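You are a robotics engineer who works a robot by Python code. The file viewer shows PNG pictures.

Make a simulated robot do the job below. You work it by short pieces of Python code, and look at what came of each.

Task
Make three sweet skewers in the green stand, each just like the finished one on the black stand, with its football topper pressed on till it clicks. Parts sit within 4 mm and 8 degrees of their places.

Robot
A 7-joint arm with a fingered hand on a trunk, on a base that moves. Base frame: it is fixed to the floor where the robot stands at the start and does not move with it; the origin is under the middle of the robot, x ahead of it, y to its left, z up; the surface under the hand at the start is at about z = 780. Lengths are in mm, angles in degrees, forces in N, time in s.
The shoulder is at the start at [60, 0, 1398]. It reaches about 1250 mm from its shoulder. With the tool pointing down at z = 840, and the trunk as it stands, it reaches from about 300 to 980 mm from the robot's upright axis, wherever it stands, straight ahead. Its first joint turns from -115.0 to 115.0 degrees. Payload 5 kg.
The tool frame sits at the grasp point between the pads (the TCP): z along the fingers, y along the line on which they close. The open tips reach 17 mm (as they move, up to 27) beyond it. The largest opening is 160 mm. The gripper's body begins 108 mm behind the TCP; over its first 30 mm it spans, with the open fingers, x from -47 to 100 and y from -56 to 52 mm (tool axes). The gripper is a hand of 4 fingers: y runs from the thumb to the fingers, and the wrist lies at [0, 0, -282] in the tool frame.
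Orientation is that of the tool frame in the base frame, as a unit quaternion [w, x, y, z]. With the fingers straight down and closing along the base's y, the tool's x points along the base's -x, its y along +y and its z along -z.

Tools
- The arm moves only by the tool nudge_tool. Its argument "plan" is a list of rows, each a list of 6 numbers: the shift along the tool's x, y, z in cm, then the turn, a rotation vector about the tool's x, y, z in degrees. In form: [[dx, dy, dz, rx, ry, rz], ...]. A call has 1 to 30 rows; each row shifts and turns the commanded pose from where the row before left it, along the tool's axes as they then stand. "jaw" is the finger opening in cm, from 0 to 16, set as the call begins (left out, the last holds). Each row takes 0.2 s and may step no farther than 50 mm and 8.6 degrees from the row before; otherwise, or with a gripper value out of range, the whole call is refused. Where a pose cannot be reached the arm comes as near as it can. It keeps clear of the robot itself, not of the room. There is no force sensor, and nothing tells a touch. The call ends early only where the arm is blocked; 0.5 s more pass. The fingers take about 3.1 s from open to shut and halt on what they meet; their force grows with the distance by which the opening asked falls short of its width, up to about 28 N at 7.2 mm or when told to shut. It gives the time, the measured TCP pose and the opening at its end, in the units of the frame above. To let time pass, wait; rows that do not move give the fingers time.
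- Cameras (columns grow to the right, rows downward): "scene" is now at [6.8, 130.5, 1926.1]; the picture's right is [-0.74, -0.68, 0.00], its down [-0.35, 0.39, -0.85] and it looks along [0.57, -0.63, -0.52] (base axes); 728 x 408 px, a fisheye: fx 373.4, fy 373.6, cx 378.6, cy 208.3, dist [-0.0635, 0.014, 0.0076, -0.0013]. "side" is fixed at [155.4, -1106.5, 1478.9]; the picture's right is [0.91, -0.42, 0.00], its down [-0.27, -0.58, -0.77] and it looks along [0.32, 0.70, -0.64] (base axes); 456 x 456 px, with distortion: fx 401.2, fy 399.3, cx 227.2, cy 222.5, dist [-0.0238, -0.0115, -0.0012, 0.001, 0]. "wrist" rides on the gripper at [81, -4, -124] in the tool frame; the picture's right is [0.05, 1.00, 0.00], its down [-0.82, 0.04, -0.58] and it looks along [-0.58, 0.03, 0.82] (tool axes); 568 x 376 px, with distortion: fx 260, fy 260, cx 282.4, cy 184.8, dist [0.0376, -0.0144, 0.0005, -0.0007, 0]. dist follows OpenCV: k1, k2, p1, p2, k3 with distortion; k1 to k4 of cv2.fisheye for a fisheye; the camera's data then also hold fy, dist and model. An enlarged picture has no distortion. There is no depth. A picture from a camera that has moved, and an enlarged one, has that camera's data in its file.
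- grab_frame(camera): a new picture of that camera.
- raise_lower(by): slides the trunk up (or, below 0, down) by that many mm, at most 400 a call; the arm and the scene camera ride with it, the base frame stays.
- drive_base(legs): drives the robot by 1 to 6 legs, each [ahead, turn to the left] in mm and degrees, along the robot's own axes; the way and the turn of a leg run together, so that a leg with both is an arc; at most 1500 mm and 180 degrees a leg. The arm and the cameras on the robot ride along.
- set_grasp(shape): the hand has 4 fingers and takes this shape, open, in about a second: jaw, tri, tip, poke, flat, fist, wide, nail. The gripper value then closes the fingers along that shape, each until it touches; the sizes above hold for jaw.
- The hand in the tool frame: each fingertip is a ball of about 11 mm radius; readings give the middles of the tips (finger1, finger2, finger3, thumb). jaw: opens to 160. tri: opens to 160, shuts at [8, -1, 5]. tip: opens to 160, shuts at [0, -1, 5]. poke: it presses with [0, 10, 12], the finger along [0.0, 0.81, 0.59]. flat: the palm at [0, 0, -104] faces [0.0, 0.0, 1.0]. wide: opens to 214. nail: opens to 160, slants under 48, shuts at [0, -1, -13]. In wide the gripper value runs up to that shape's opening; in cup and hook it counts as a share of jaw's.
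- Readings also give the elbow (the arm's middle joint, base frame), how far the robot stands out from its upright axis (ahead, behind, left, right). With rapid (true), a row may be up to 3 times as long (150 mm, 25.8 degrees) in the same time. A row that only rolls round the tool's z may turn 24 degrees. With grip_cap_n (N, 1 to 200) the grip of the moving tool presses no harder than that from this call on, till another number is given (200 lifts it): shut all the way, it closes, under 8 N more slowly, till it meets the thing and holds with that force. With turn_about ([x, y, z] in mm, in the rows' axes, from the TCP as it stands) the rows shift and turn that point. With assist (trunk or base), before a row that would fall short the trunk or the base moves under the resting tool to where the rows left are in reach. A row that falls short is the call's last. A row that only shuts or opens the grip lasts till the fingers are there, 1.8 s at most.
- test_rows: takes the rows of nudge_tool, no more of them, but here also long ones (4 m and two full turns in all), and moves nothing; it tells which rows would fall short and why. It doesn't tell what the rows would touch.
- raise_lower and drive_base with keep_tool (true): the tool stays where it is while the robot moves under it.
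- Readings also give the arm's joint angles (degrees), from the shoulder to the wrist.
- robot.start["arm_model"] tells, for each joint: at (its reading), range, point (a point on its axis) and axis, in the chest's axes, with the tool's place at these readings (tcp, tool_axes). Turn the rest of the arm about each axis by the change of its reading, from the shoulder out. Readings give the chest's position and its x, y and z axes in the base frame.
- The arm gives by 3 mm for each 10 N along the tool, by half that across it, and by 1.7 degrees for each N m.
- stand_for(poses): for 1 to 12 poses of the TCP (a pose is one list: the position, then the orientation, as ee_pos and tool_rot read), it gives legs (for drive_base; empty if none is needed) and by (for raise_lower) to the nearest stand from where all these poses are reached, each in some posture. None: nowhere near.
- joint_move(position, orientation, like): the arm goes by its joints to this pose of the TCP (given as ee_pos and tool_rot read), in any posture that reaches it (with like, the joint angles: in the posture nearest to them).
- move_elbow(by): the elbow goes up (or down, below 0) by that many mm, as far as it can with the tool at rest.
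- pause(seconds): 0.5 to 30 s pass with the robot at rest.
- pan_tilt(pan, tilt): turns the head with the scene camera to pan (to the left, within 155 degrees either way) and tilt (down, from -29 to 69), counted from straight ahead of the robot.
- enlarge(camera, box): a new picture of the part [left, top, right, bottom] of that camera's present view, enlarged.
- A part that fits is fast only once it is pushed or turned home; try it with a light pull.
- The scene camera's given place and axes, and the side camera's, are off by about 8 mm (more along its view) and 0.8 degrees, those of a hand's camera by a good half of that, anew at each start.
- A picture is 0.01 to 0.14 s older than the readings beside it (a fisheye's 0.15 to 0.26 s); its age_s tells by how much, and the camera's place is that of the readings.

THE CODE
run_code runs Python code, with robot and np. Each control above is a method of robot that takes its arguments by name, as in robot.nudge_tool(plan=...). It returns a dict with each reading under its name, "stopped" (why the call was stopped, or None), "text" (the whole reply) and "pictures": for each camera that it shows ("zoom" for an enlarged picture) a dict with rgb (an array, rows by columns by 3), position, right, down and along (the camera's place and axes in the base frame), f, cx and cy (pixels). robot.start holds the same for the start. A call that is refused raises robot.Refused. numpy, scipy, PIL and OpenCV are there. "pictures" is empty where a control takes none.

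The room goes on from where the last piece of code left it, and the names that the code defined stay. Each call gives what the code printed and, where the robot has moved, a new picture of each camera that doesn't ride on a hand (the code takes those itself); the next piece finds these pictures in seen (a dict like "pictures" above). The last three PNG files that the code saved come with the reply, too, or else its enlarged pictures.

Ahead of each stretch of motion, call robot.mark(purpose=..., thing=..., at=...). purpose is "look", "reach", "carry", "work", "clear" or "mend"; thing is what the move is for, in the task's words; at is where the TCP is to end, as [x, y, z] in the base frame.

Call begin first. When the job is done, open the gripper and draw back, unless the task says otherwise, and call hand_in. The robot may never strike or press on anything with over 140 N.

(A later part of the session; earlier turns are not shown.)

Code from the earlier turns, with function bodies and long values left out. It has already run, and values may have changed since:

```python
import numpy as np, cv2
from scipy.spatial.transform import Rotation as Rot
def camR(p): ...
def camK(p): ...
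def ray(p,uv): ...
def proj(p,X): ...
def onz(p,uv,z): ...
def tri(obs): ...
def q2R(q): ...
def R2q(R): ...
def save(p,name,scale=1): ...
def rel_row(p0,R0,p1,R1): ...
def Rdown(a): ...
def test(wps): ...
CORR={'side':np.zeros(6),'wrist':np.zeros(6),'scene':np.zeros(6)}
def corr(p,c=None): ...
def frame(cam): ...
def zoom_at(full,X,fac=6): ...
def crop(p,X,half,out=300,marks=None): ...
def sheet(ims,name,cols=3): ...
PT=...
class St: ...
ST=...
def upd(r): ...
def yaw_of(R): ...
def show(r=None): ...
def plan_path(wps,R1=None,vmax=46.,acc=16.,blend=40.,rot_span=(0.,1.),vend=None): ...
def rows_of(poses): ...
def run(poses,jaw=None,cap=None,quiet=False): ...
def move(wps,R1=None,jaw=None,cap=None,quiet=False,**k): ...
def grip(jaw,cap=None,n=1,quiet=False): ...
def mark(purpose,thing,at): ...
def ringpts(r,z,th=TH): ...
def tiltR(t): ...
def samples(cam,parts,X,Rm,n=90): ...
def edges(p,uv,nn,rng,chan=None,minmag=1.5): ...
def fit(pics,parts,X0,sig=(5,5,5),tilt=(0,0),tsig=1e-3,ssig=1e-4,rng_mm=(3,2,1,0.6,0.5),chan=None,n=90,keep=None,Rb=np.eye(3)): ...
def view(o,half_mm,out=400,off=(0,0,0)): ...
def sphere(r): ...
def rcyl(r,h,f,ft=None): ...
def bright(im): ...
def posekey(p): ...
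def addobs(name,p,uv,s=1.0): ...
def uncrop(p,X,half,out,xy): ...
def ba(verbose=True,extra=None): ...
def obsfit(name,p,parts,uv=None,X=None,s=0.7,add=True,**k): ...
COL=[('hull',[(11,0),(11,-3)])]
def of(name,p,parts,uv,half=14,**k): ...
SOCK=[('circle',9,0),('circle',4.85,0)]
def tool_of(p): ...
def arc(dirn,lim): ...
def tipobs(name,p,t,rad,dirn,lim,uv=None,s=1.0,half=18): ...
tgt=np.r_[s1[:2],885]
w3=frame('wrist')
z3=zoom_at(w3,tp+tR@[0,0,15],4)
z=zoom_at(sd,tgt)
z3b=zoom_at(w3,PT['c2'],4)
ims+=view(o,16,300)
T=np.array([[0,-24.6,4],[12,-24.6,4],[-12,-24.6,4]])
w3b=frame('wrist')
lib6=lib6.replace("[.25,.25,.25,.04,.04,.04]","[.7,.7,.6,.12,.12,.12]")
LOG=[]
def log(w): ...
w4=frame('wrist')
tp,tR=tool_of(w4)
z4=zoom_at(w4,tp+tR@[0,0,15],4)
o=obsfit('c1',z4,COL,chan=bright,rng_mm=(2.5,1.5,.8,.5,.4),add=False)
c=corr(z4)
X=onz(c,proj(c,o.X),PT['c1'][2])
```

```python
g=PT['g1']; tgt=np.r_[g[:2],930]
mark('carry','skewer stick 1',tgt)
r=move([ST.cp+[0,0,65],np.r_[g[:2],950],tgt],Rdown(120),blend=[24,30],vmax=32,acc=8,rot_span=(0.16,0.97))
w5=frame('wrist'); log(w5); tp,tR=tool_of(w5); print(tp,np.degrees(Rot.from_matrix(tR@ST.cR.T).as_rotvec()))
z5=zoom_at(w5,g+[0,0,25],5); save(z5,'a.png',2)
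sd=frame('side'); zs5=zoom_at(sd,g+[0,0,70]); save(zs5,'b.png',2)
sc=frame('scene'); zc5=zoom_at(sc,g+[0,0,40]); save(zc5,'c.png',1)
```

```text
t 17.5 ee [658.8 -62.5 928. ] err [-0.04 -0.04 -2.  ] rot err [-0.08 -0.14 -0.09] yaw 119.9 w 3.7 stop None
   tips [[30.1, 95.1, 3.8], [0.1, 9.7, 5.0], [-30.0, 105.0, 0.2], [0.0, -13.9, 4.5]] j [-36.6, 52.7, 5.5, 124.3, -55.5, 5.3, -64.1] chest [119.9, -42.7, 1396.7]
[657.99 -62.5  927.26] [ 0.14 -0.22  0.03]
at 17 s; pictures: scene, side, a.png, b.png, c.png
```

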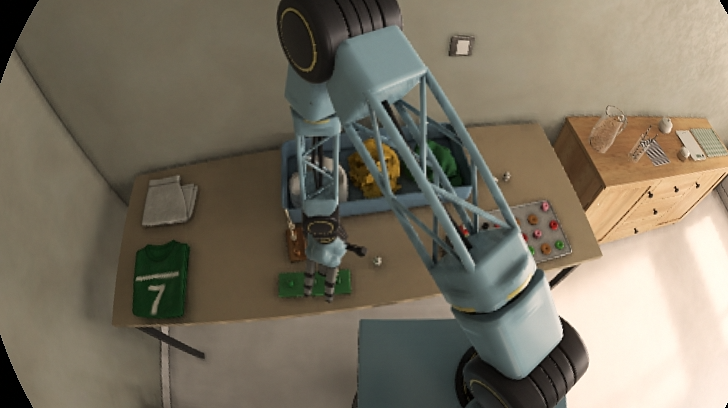

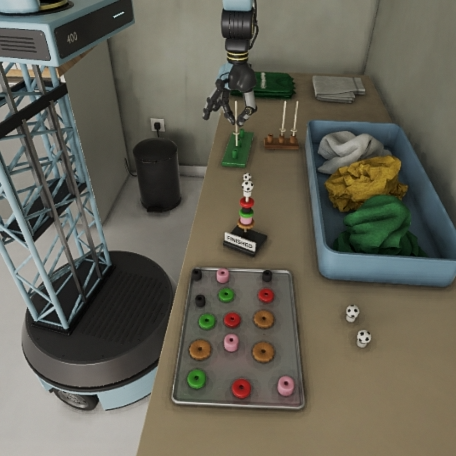

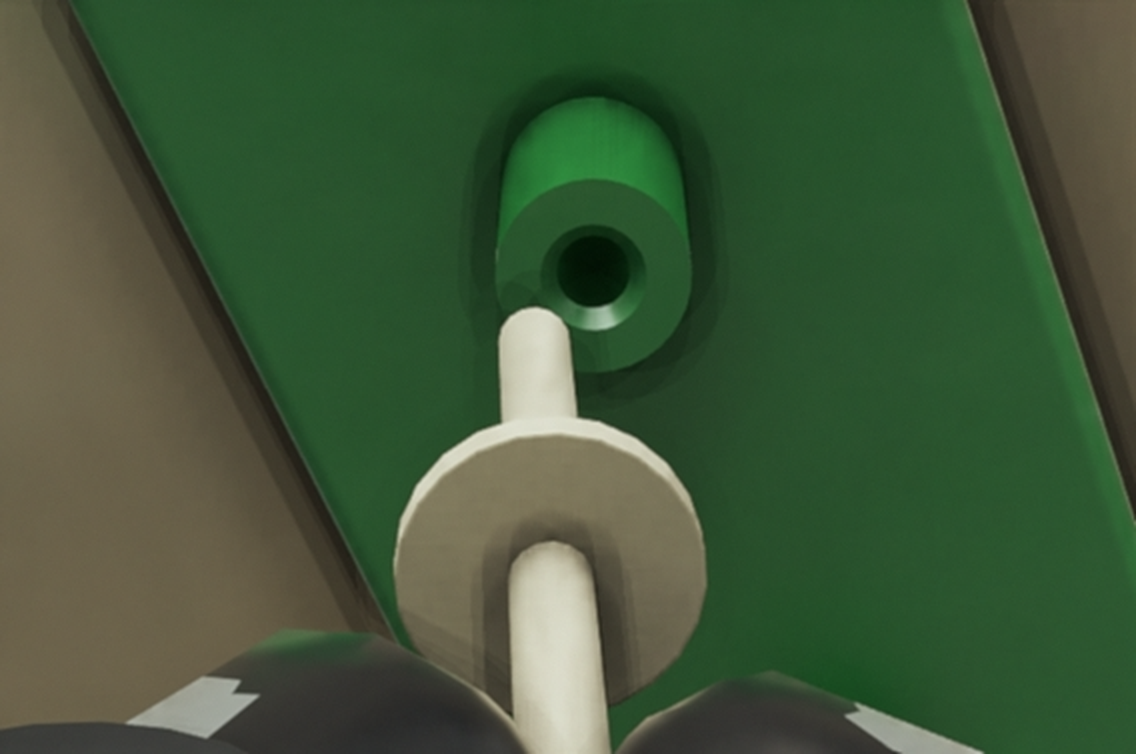

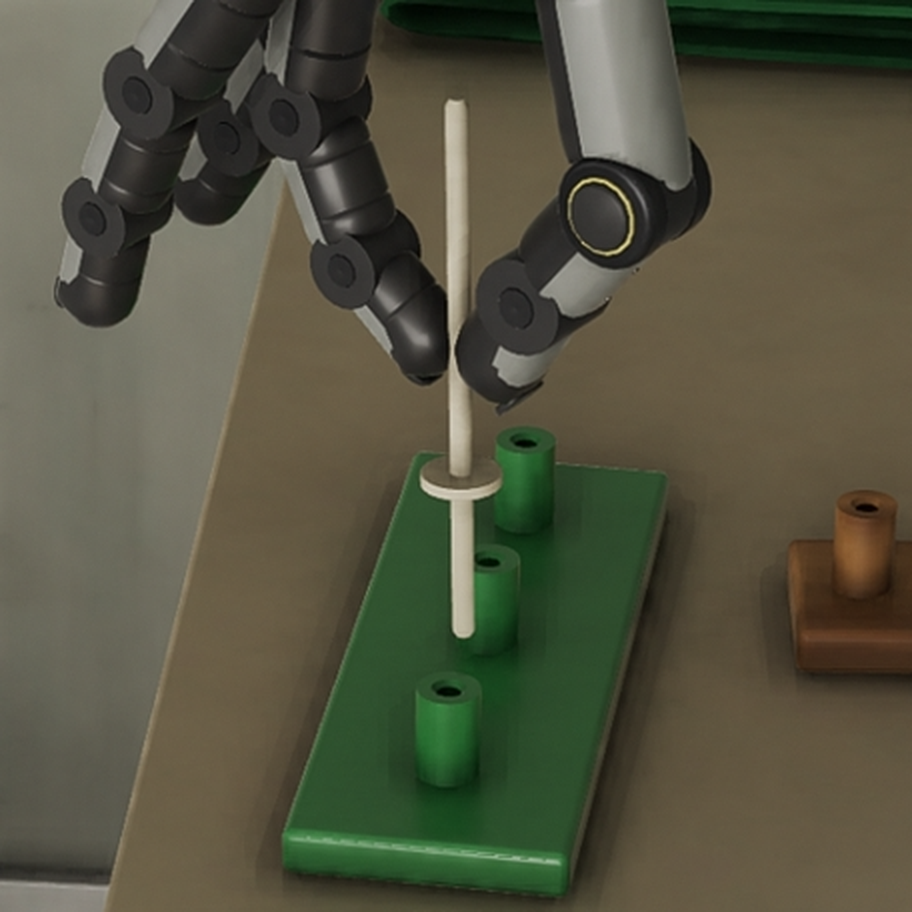

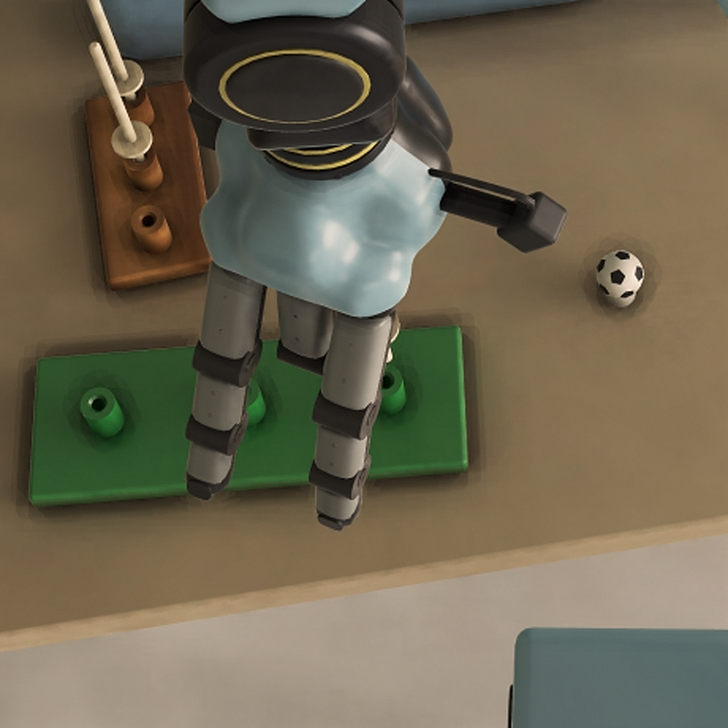

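```python
lib7=r'''
def corr(p,c=None):
    c=CORR[p['cam']] if c is None else c
    R=camR(p); q={k:v for k,v in p.items() if k!='rgb' and not k.startswith('_f')}
    q['position']=np.array(p['position'],float)+R.T@c[:3]+DPOS.get(posekey(p),0)
    q['right'],q['down'],q['along']=Rot.from_rotvec(np.radians(c[3:])).as_matrix()@R
    return q
if 'DPOS' not in globals(): DPOS={}
def anchor(p,X,uv):
    """shift this picture's camera across the ray so that X lands on uv"""
    c=corr(p); d=ray(c,uv); v=np.array(X)-c['position']; s=v-d*(v@d)
    DPOS[posekey(p)]=DPOS.get(posekey(p),0)+s; return s
def STICK(L=51.,top=102.4): return [('hull',[(11,0),(11,-3)]),('hull',[(1.5,top),(3,top-3),(3,-L+0.8),(2.3,-L)])]
'''
open('lib7.py','w').write(lib7); exec(lib7)
ims=[]
o=obsfit('g1',z5,SOCK,uv=(297,138)); ims+=view(o,14,300); uv=proj(corr(z5),o.X); print(anchor(z5,PT['g1'],uv),o.scale)
o=obsfit('g1',zs5,SOCK,uv=(224,344.5),s=0.4); ims+=view(o,14,300); print(o.X-PT['g1'])
Xc,e=tri([(corr(z5),(275,286)),(corr(zs5),(230.5,238))]); print('collar',Xc,e)
Xb,e=tri([(corr(z5),(267,170)),(corr(zs5),(231.5,316))]); print('bottom',Xb,e,np.linalg.norm(Xb-Xc))
z5f=zoom_at(w5,Xc+[0,0,45],2)
d=(Xc-Xb)/np.linalg.norm(Xc-Xb)
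for L in (50,51,52):
    o=fit([z5,zs5,z5f],STICK(L),Xc,tilt=np.degrees(d[:2]),tsig=5,chan=bright,n=240,rng_mm=(2,1.2,.8,.5,.4)); print(L,o.X,o.tilt,o.stat,o.sd, 'foot-g',o.X+o.R@[0,0,-L]-PT['g1'])
sheet(view(o,45,600,(0,0,-15))[:2]+view(o,85,600,(0,0,40))[1:],'a.png',2); sheet(ims,'b.png')
```

```text
[ 0.74 -2.31 -0.24] 1.0029212960341518
[ 0.11 -0.14 -0.18]
collar [659.42 -66.22 884.52] [0.07 0.07]
bottom [660.7  -67.38 838.11] [0.03 0.03] 46.44991610122601
50 [659.19 -66.32 886.03] [-1.43  1.6 ] [(242, 480, 0.39), (345, 480, 0.37), (358, 480, 0.37)] [0.02 0.02 0.05 0.05 0.04 0.  ] foot-g [ 1.6  -5.26 16.83]
51 [659.18 -66.33 886.04] [-1.36  1.66] [(246, 480, 0.42), (342, 480, 0.36), (353, 480, 0.35)] [0.02 0.02 0.05 0.05 0.04 0.  ] foot-g [ 1.55 -5.35 15.84]
52 [659.18 -66.33 886.04] [-1.32  1.7 ] [(246, 480, 0.42), (343, 480, 0.36), (356, 480, 0.36)] [0.02 0.02 0.05 0.05 0.04 0.  ] foot-g [ 1.54 -5.41 14.84]
at 17 s; pictures: a.png, b.png
```

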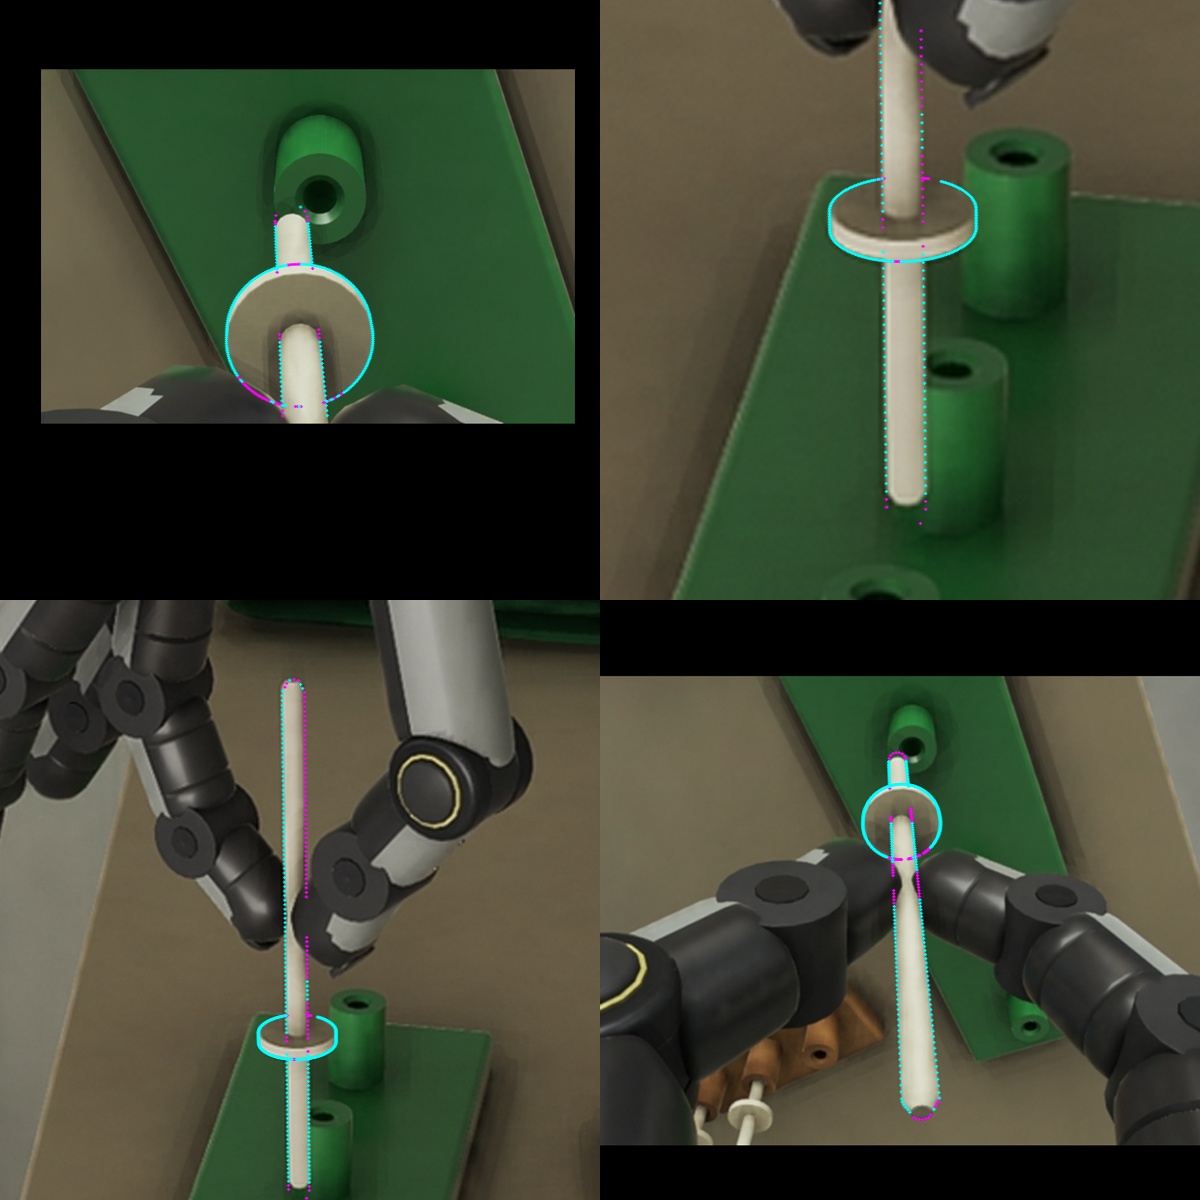

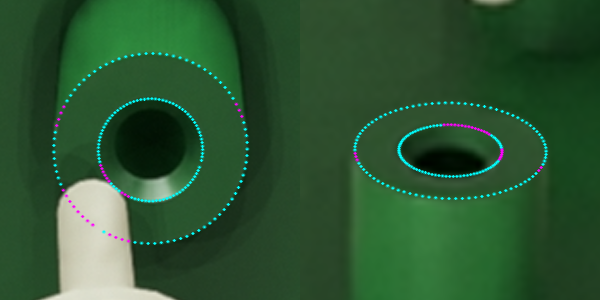

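```python
def STICK(L=47.5,top=102.,r=2.9): return [('hull',[(11,0),(11,-3)]),('hull',[(1.5,top),(r,top-3),(r,-L+1),(r-0.8,-L)])]
for L,top in ((46.5,101),(47.5,102),(48.5,101.5)):
    o=fit([z5,zs5,z5f],STICK(L,top),Xc,tilt=np.degrees(d[:2]),tsig=5,chan=bright,n=240,rng_mm=(2,1.2,.8,.5,.4)); print(L,o.X,o.tilt,o.stat, 'foot-g',o.X+o.R@[0,0,-L]-PT['g1'])
o=fit([z5,zs5,z5f],STICK(),Xc,tilt=np.degrees(d[:2]),tsig=5,chan=bright,n=240,rng_mm=(2,1.2,.8,.5,.4))
sheet(view(o,10,400,o.R@[0,0,-46])[:2]+view(o,10,400,o.R@[0,0,100])[1:],'a.png',4)
def align(Xref,Robj,Xnew,gain=1.):
    """commanded pose that takes the held point Xref to Xnew and stands the held thing upright"""
    a=Robj[:,2]; w=np.cross(a,[0,0,1.]); Q=Rot.from_rotvec(w*gain).as_matrix()
    return np.array(Xnew)+Q@(ST.cp-Xref),Q@ST.cR
foot=o.X+o.R@[0,0,-47.5]
p1,R1=align(foot,o.R,PT['g1']+[0,0,3.5]); print(p1-ST.cp)
mark('carry','skewer stick 1',p1)
r=move([p1],R1,vmax=8,acc=4)
def meas_stick(gname,Xc,tilt=(0,0)):
    w=frame('wrist'); log(w); sd=frame('side'); g=PT[gname]
    za=zoom_at(w,g+[0,0,20],5); zf=zoom_at(w,Xc+[0,0,45],2); zs=zoom_at(sd,g+[0,0,65])
    return w,za,zf,zs
Xc=PT['g1']+[0,0,51]
w6,za,zf,zs=meas_stick('g1',Xc)
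save(za,'b.png',2); save(zs,'c.png',2)
```

```text
46.5 [659.14 -66.35 886.13] [-0.97  2.02] [(257, 480, 0.5), (358, 480, 0.42), (368, 480, 0.43)] foot-g [ 1.09 -5.53 20.43]
47.5 [659.14 -66.35 886.11] [-1.36  1.68] [(251, 480, 0.53), (360, 480, 0.37), (366, 480, 0.38)] foot-g [ 1.43 -5.29 19.41]
48.5 [659.13 -66.36 886.19] [-1.4   1.66] [(242, 480, 0.5), (363, 480, 0.36), (362, 480, 0.4)] foot-g [ 1.48 -5.3  18.49]
[  0.74   2.61 -15.78]
t 19.3 ee [660.4 -61.8 912.5] err [ 0.82 -1.95 -1.72] rot err [ 0.22 -0.5   0.01] yaw 120.0 w 3.7 stop None
   tips [[30.1, 95.1, 3.8], [0.1, 9.7, 5.0], [-30.0, 105.0, 0.2], [0.0, -13.9, 4.5]] j [-33.1, 55.1, 8.4, 122.7, -55.8, 6.1, -65.8] chest [120.0, -42.8, 1396.6]
at 19 s; pictures: scene, side, a.png, b.png, c.png
```

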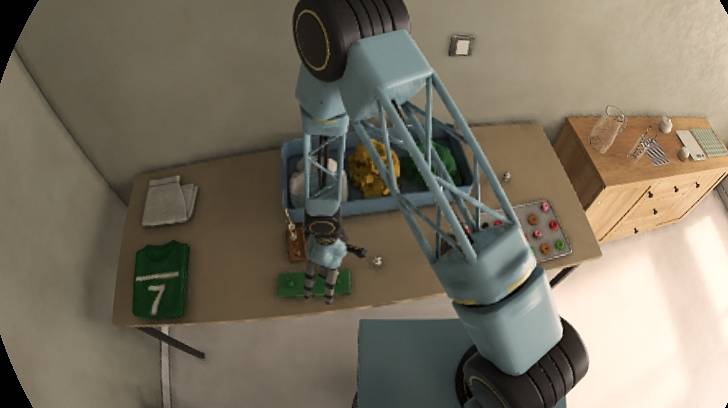

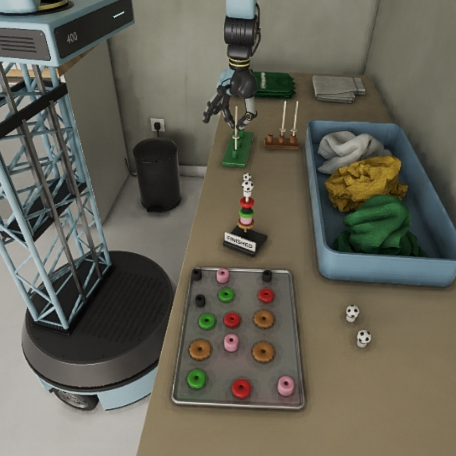

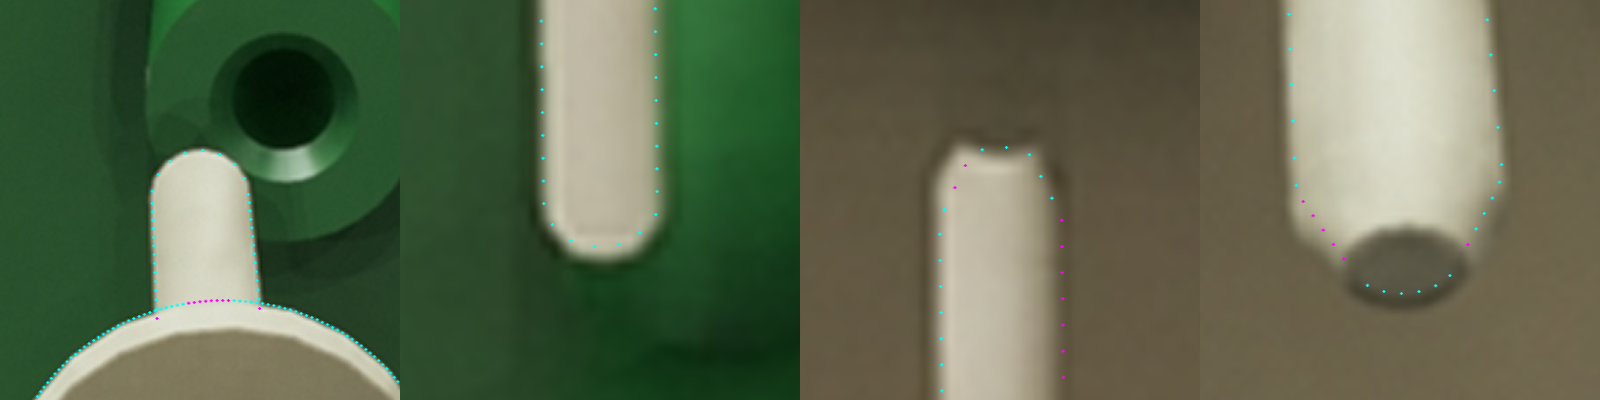

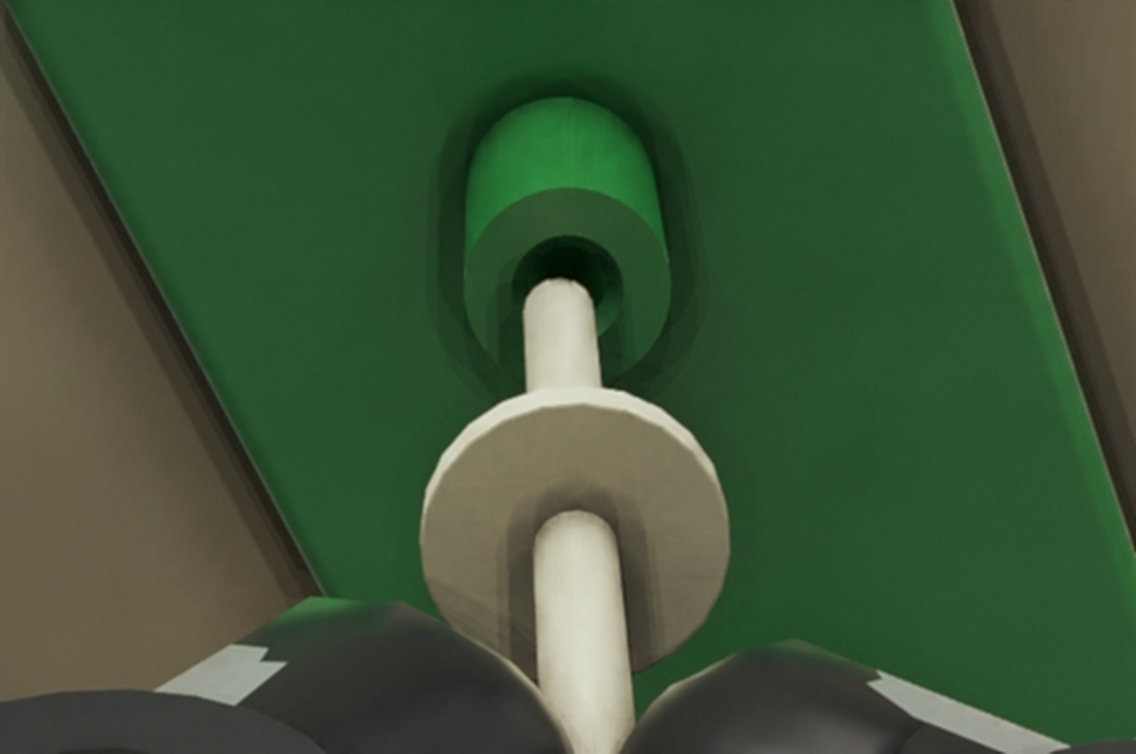

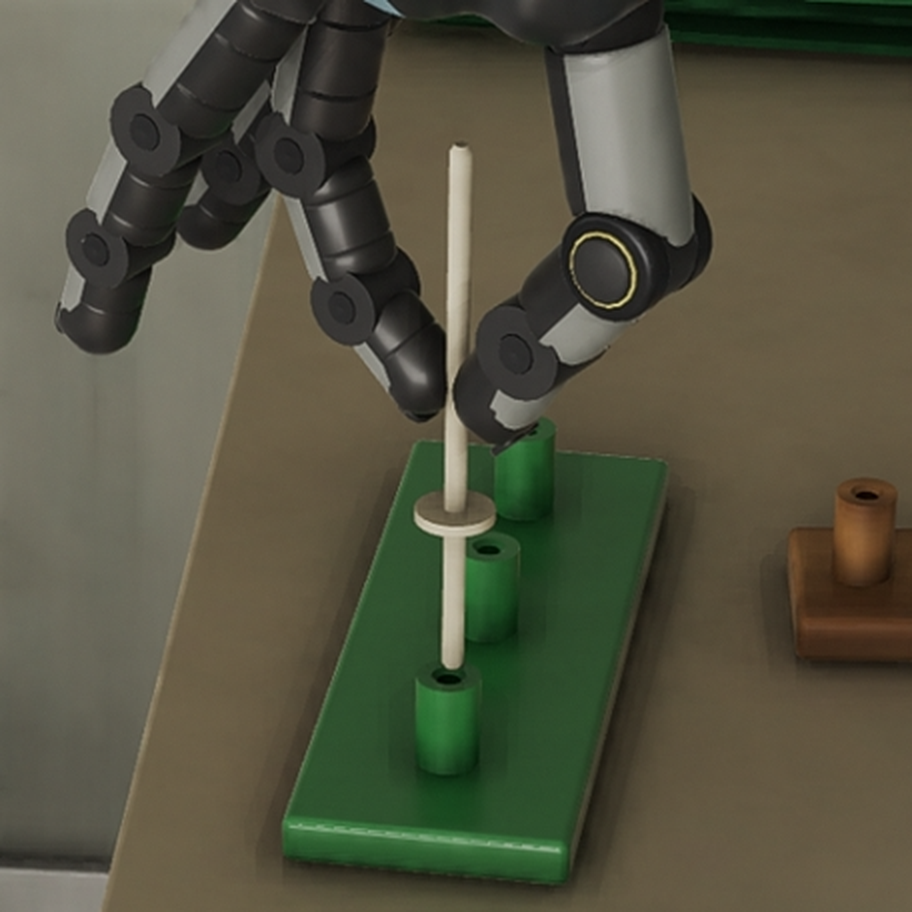

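```python
def STICK(L=48,top=102.3,r=3.0): return [('hull',[(11,0),(11,-3)]),('hull',[(1.6,top),(r,top-3),(r,-L+1),(r-0.8,-L)])]
def fit_stick(gname,za,zf,zs,Xc,tilt=(0,0),addb=True):
    g=PT[gname]
    o=obsfit(gname,za,SOCK,rng_mm=(3,2,1.2,.8,.5,.4),add=addb); oa=o; s=anchor(za,g,proj(corr(za),o.X)); print('anchor',s,o.scale,o.stat)
    o=fit([za,zs],[('hull',[(11,0),(11,-3)])],Xc,tilt=tilt,chan=bright,rng_mm=(5,3,2,1))
    o=fit([za,zs,zf],STICK(),o.X,tilt=tilt,tsig=5,chan=bright,n=240,rng_mm=(3,2,1.2,.8,.5,.4))
    o.foot=o.X+o.R@[0,0,-48]; print('collar',o.X,'tilt',o.tilt,o.stat,'foot-g',o.foot-g)
    sheet(view(oa,14,500)+view(o,45,500,(0,0,-15))[:2]+view(o,85,500,(0,0,40))[1:],'a.png',3)
    return o
o=fit_stick('g1',za,zf,zs,Xc)
```

```text
anchor [-0.12 -0.42 -0.13] 1.0054825332741606 [(141, 180, 0.25)]
collar [659.28 -63.06 870.44] tilt [-0.32 -0.01] [(263, 480, 0.4), (379, 480, 0.28), (375, 480, 0.38)] foot-g [ 0.71 -0.59  3.21]
at 19 s; pictures: a.png
```

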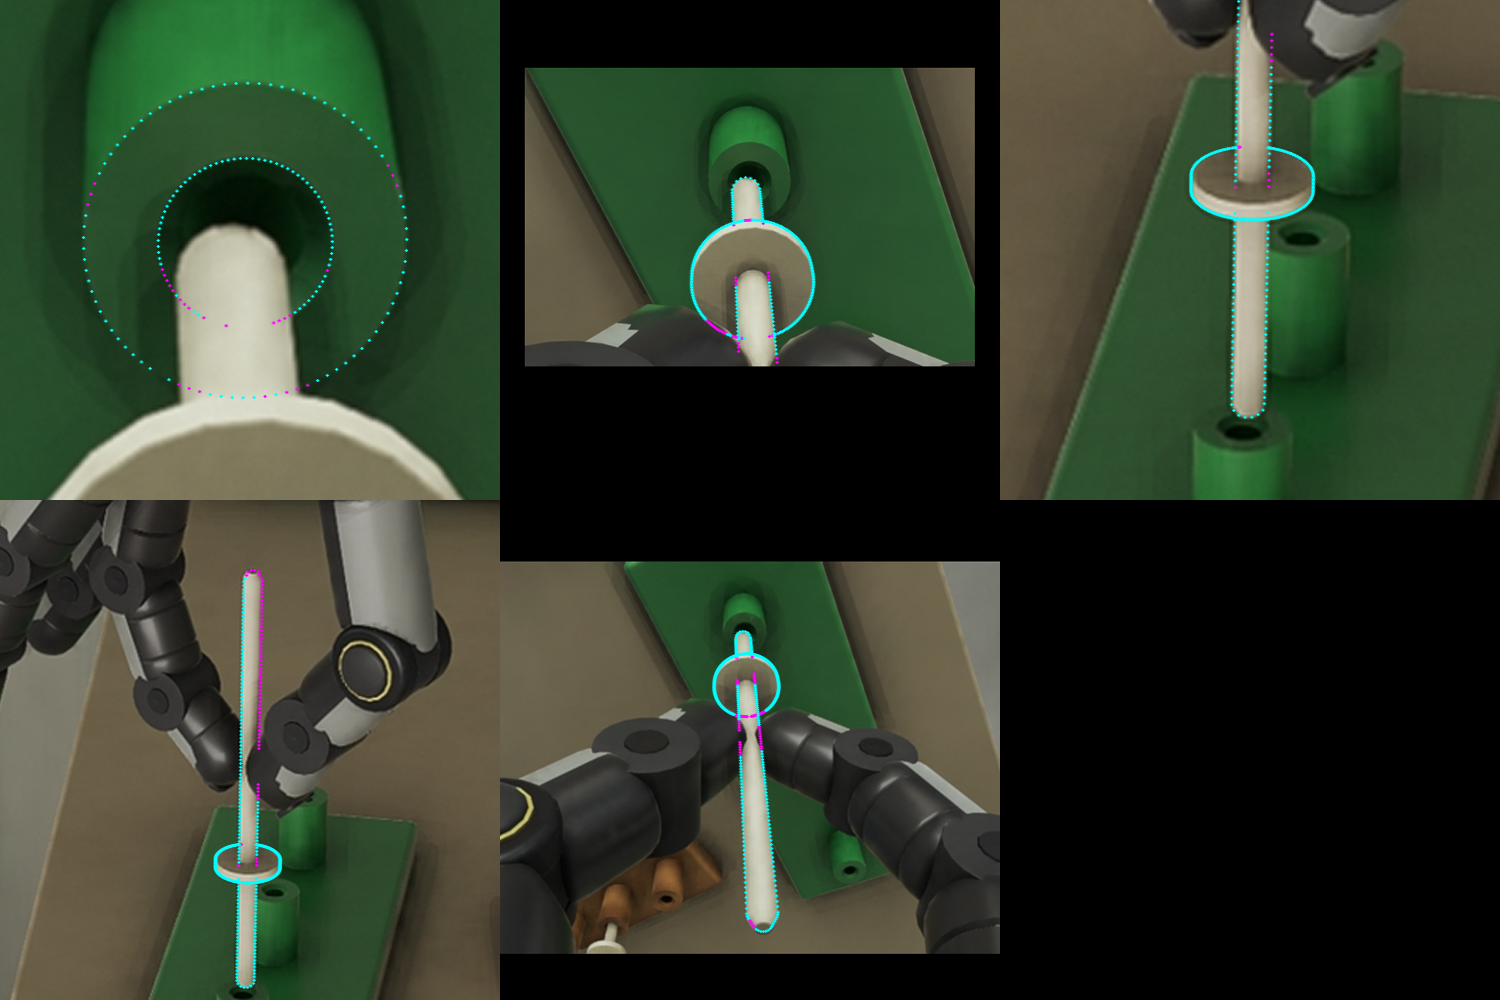

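```python
g=PT['g1']; d=g-o.foot
a=ST.cp+[d[0],d[1],-1.5]; b=ST.cp+[d[0],d[1],842.1-o.X[2]-0.8]
mark('carry','skewer stick 1',b)
r=run([(a,ST.cR)]+[(a+(b-a)*f,ST.cR) for f in (0.08,0.2,0.38,0.58,0.78,0.92,1)])
def meas_stick(gname,Xc):
    w=frame('wrist'); log(w); sd=frame('side'); g=PT[gname]
    return w,zoom_at(w,g+[0,0,15],5),zoom_at(w,Xc+[0,0,45],2),zoom_at(sd,g+[0,0,60])
w7,za,zf,zs=meas_stick('g1',g+[0,0,23])
o=fit([za,zs],[('hull',[(11,0),(11,-3)])],g+[0,0,23],chan=bright,rng_mm=(5,3,2,1))
o=fit([za,zs,zf],STICK(),o.X,tsig=5,chan=bright,n=240,rng_mm=(3,2,1.2,.8,.5,.4)); print(o.X,o.tilt,o.stat)
o2=fit([zs],COL,g+[0,0,23],sig=(.3,.3,5),chan=bright); print('side only',o2.X)
save(za,'b.png',2); save(zs,'c.png',2)
```

```text
t 21.2 ee [658.7 -60.5 881.7] err [-0.17 -1.24 -3.38] rot err [ 0.22 -0.5   0.01] yaw 120.0 w 3.7 stop None
   tips [[30.1, 95.1, 3.8], [0.1, 9.7, 5.0], [-29.6, 105.9, 0.4], [0.0, -13.9, 4.5]] j [-36.5, 58.3, 4.9, 121.2, -56.0, 2.8, -64.5] chest [120.0, -42.7, 1396.6]
[656.94 -60.15 840.88] [1.27 1.97] [(201, 480, 0.41), (142, 480, 0.52), (331, 480, 0.45)]
side only [658.34 -62.19 841.65]
at 21 s; pictures: scene, side, b.png, c.png
```

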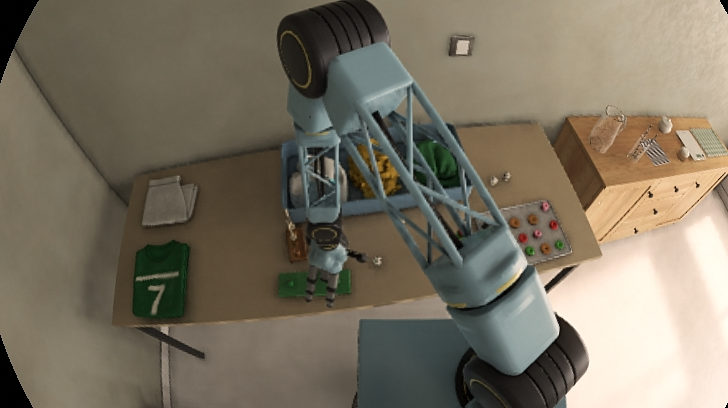

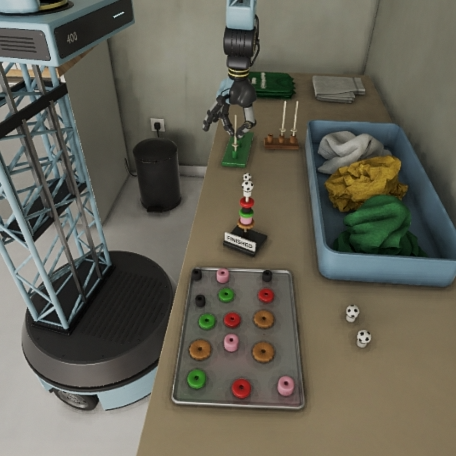

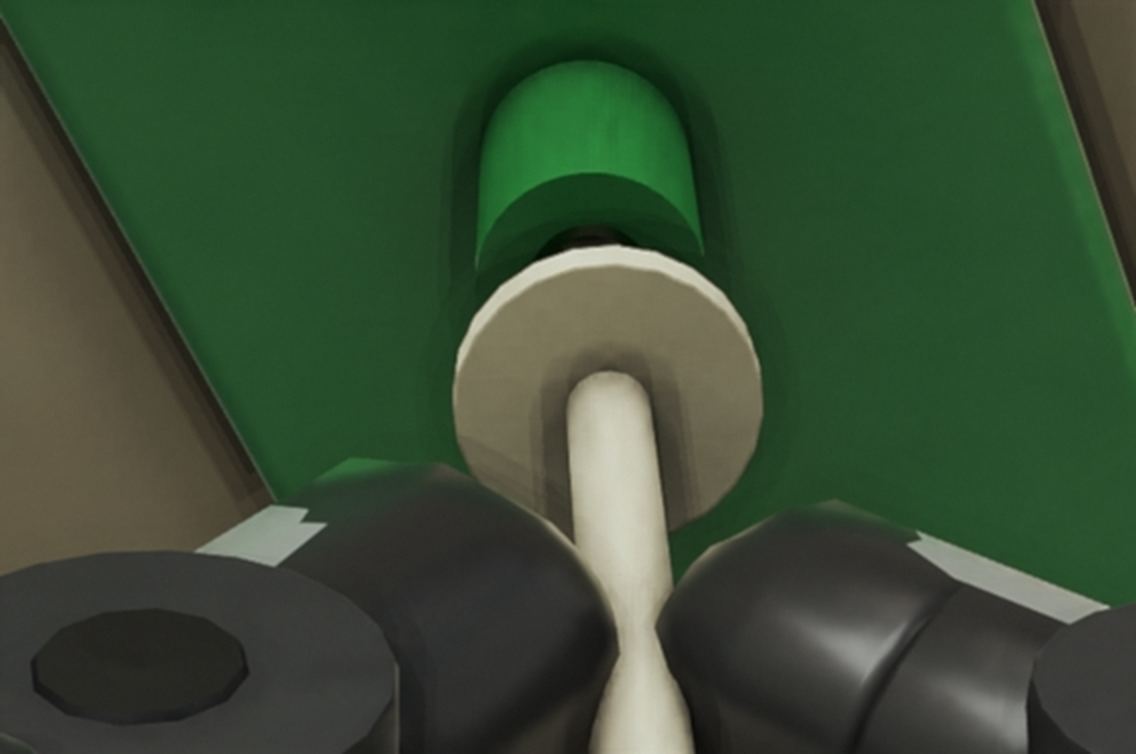

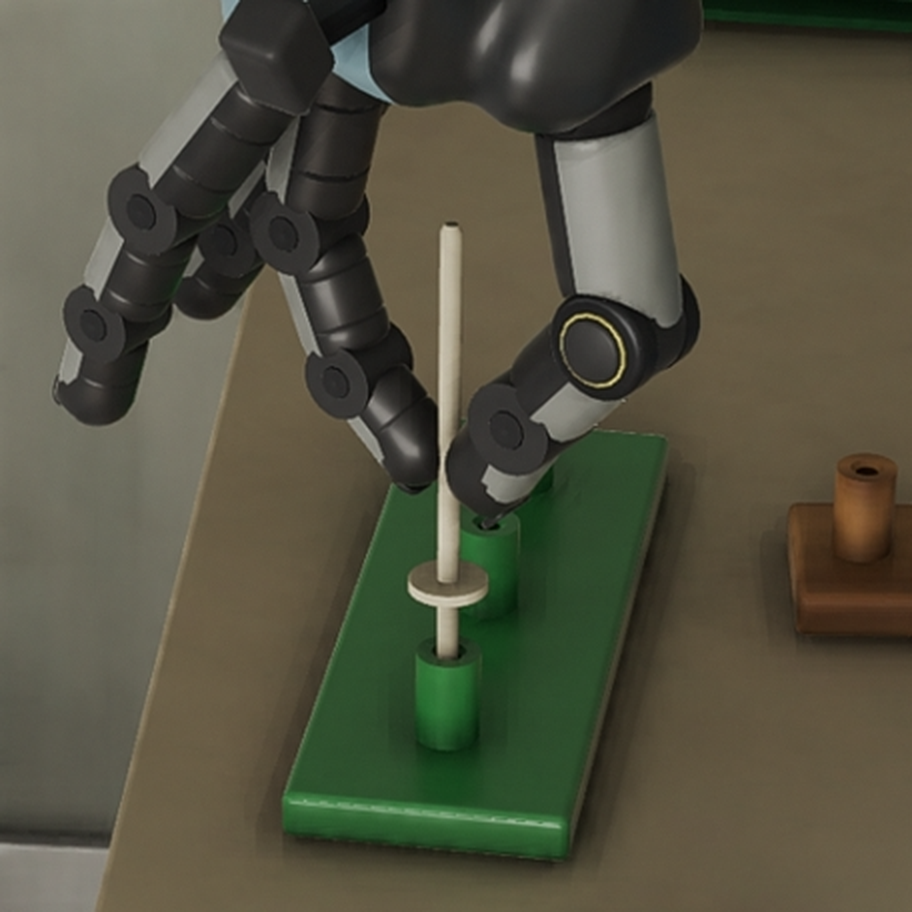

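```python
mark('work','skewer stick 1',ST.cp-[0,0,3])
r=run([(ST.cp-[0,0,1.5],ST.cR),(ST.cp-[0,0,3],ST.cR)])
w8,za,zf,zs=meas_stick('g1',g+[0,0,23])
o2=fit([zs],COL,g+[0,0,23],sig=(.3,.3,5),chan=bright); print('side only',o2.X)
save(za,'b.png',2); save(zs,'c.png',2)
```

```text
t 22.0 ee [657.4 -60.3 881.6] err [-1.47 -1.04 -0.48] rot err [ 0.22 -0.5   0.01] yaw 120.0 w 4.4 stop None
   tips [[30.1, 95.1, 3.8], [0.1, 9.7, 5.0], [-29.6, 105.9, 0.4], [0.3, -13.0, 2.9]] j [-36.6, 58.4, 4.7, 121.1, -56.0, 2.6, -64.4] chest [119.7, -42.8, 1396.7]
side only [658.31 -62.18 841.22]
at 22 s; pictures: scene, side, b.png, c.png
```

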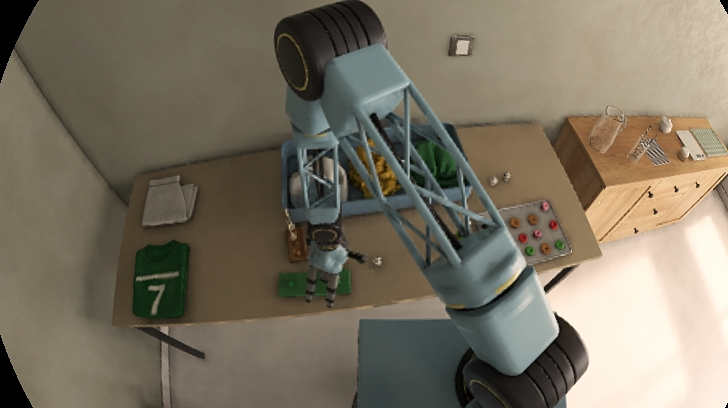

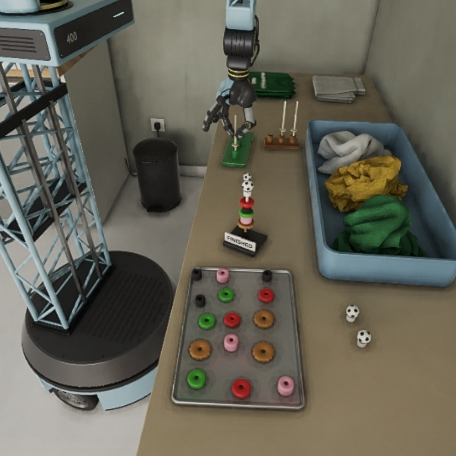

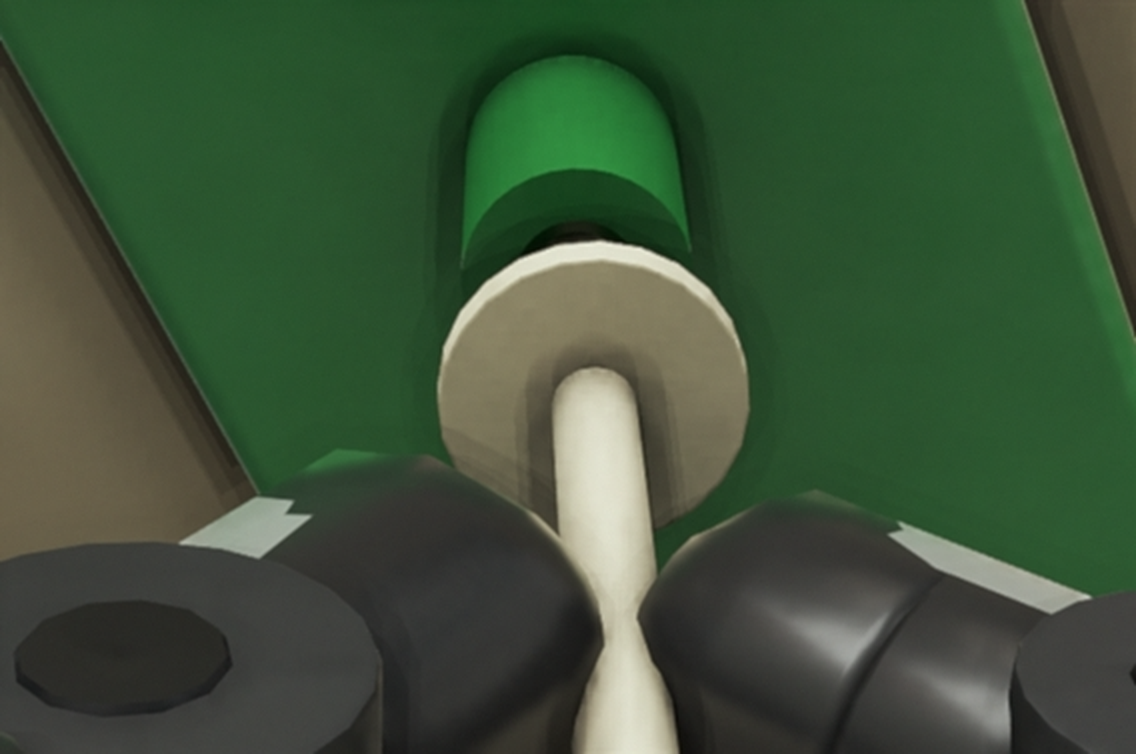

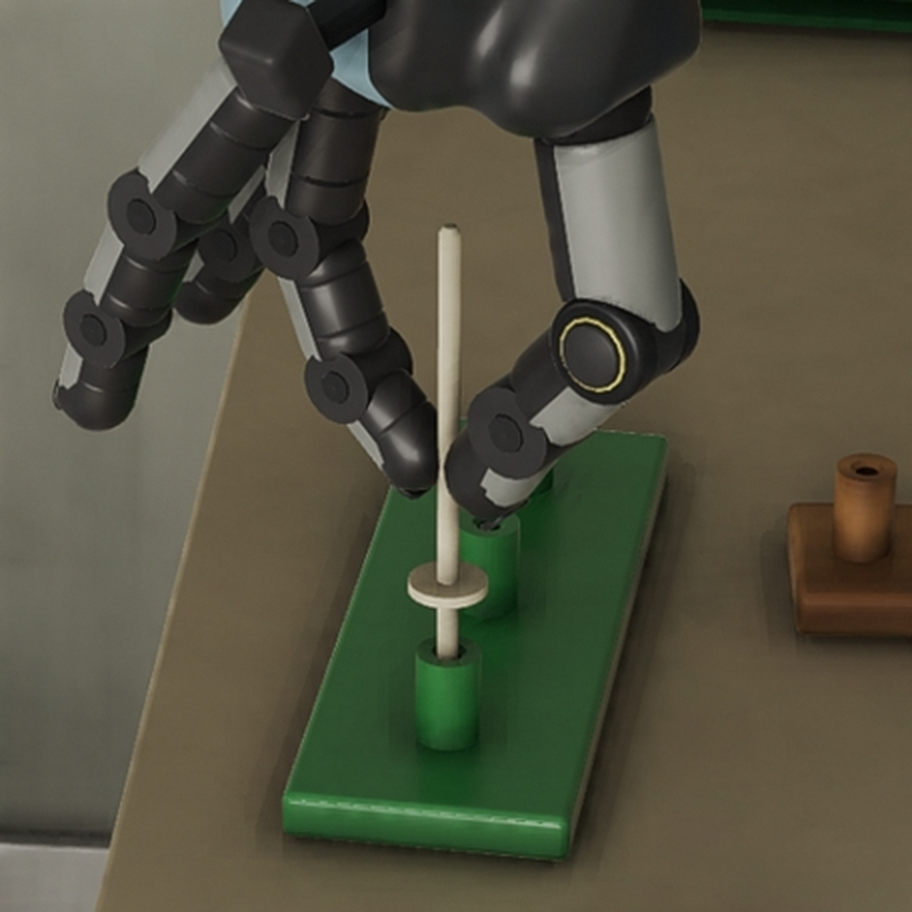

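```python
cs=corr(sd); n=np.cross(ray(cs,(307.5,135)),ray(cs,(320,265)))
cw=corr(w4)
for uv in [(20,262),(220,270)]:
    d=ray(cw,uv); t=((cs['position']-cw['position'])@n)/(d@n); X=cw['position']+t*d; print('rim',X, Rdown(65).T@(X-np.r_[PT['s3'][:2],885]))
mark('clear','skewer stick 1',ST.cp+[0,0,100])
r=grip(22,cap=200)
```

```text
rim [ 821.48 -237.71  876.81] [ -18.78 -199.74    8.19]
rim [ 900.25 -107.97  866.75] [-35.35 -48.87  18.25]
t 23.5 ee [657.5 -59.3 880.5] err [-1.37 -0.04 -1.58] rot err [ 0.22 -0.5   0.01] yaw 120.0 w 21.2 stop None
   tips [[29.5, 122.7, -13.3], [0.9, 21.4, 5.5], [-30.1, 122.9, -14.4], [-0.1, -23.7, 4.3]] j [-36.7, 58.6, 4.5, 121.0, -56.0, 2.4, -64.4] chest [120.0, -42.8, 1396.6]
at 24 s; pictures: scene, side
```

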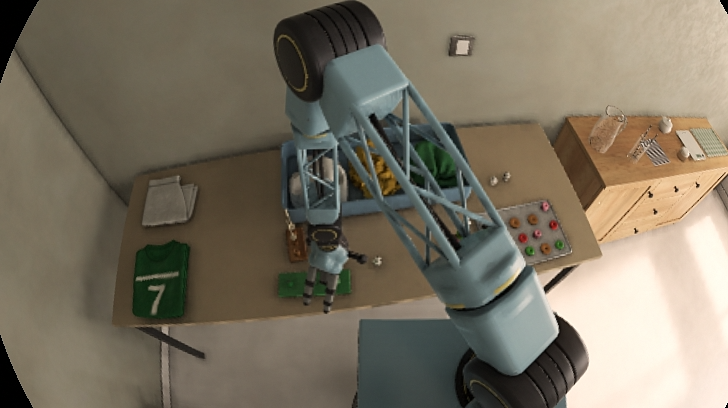

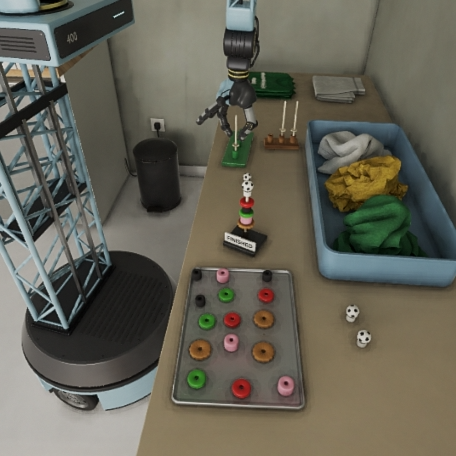

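```python
def reach_stick(k):
    s=PT['c%d'%k]+(PT['s%d'%k]-PT['c%d'%k])*0.37; tgt=np.r_[s[:2],885]
    mark('reach','skewer stick %d'%k,tgt)
    move([np.r_[ST.cp[:2],1000],np.r_[s[:2],1000],tgt],Rdown(65),jaw=22,blend=[38,38],vmax=40,acc=10,vend=7,rot_span=(0.2,0.75))
    w=frame('wrist'); log(w); tp,tR=tool_of(w)
    z=zoom_at(w,tp+tR@[0,0,15],4); save(z,'a.png',2)
    o=obsfit('c%d'%k,z,COL,chan=bright,rng_mm=(3.5,2.5,1.5,.8,.5,.4)); c=corr(z)
    X=onz(c,proj(c,o.X),PT['c%d'%k][2]); print('reading err',X-PT['c%d'%k],o.scale,'tool',tR.T@(X-tp))
    X=onz(c,proj(c,o.X),tp[2]-41.7); print('tool (nominal height)',tR.T@(X-tp))
    sd=frame('side'); zz=zoom_at(sd,tgt); save(zz,'b.png',2)
    return sd
sd=reach_stick(2)
zs=zoom_at(sd,PT['g1']+[0,0,60]); o=fit([zs],STICK(),PT['g1']+[0,0,22],sig=(1,1,3),tsig=1,chan=bright,n=240); print(o.X,o.tilt,o.stat)
```

```text
t 27.1 ee [852.2 -32.4 884.2] err [-0.61 -0.64 -0.8 ] rot err [-0.14 -0.09 -0.07] yaw 64.9 w 21.1 stop None
   tips [[30.5, 124.7, -15.4], [0.9, 21.4, 5.5], [-30.5, 123.3, -15.3], [-0.4, -23.1, 3.4]] j [-34.1, 65.4, 12.9, 93.0, -29.2, 24.8, -38.1] chest [120.1, -42.8, 1396.7]
reading err [ 0.36 -0.37  0.  ] 0.9978072578236378 tool [ 0.18  1.02 41.72]
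tool (nominal height) [ 0.2   1.02 41.7 ]
[659.24 -62.16 840.94] [-0.12  0.17] [(416, 480, 0.22)]
at 27 s; pictures: scene, side, a.png, b.png
```

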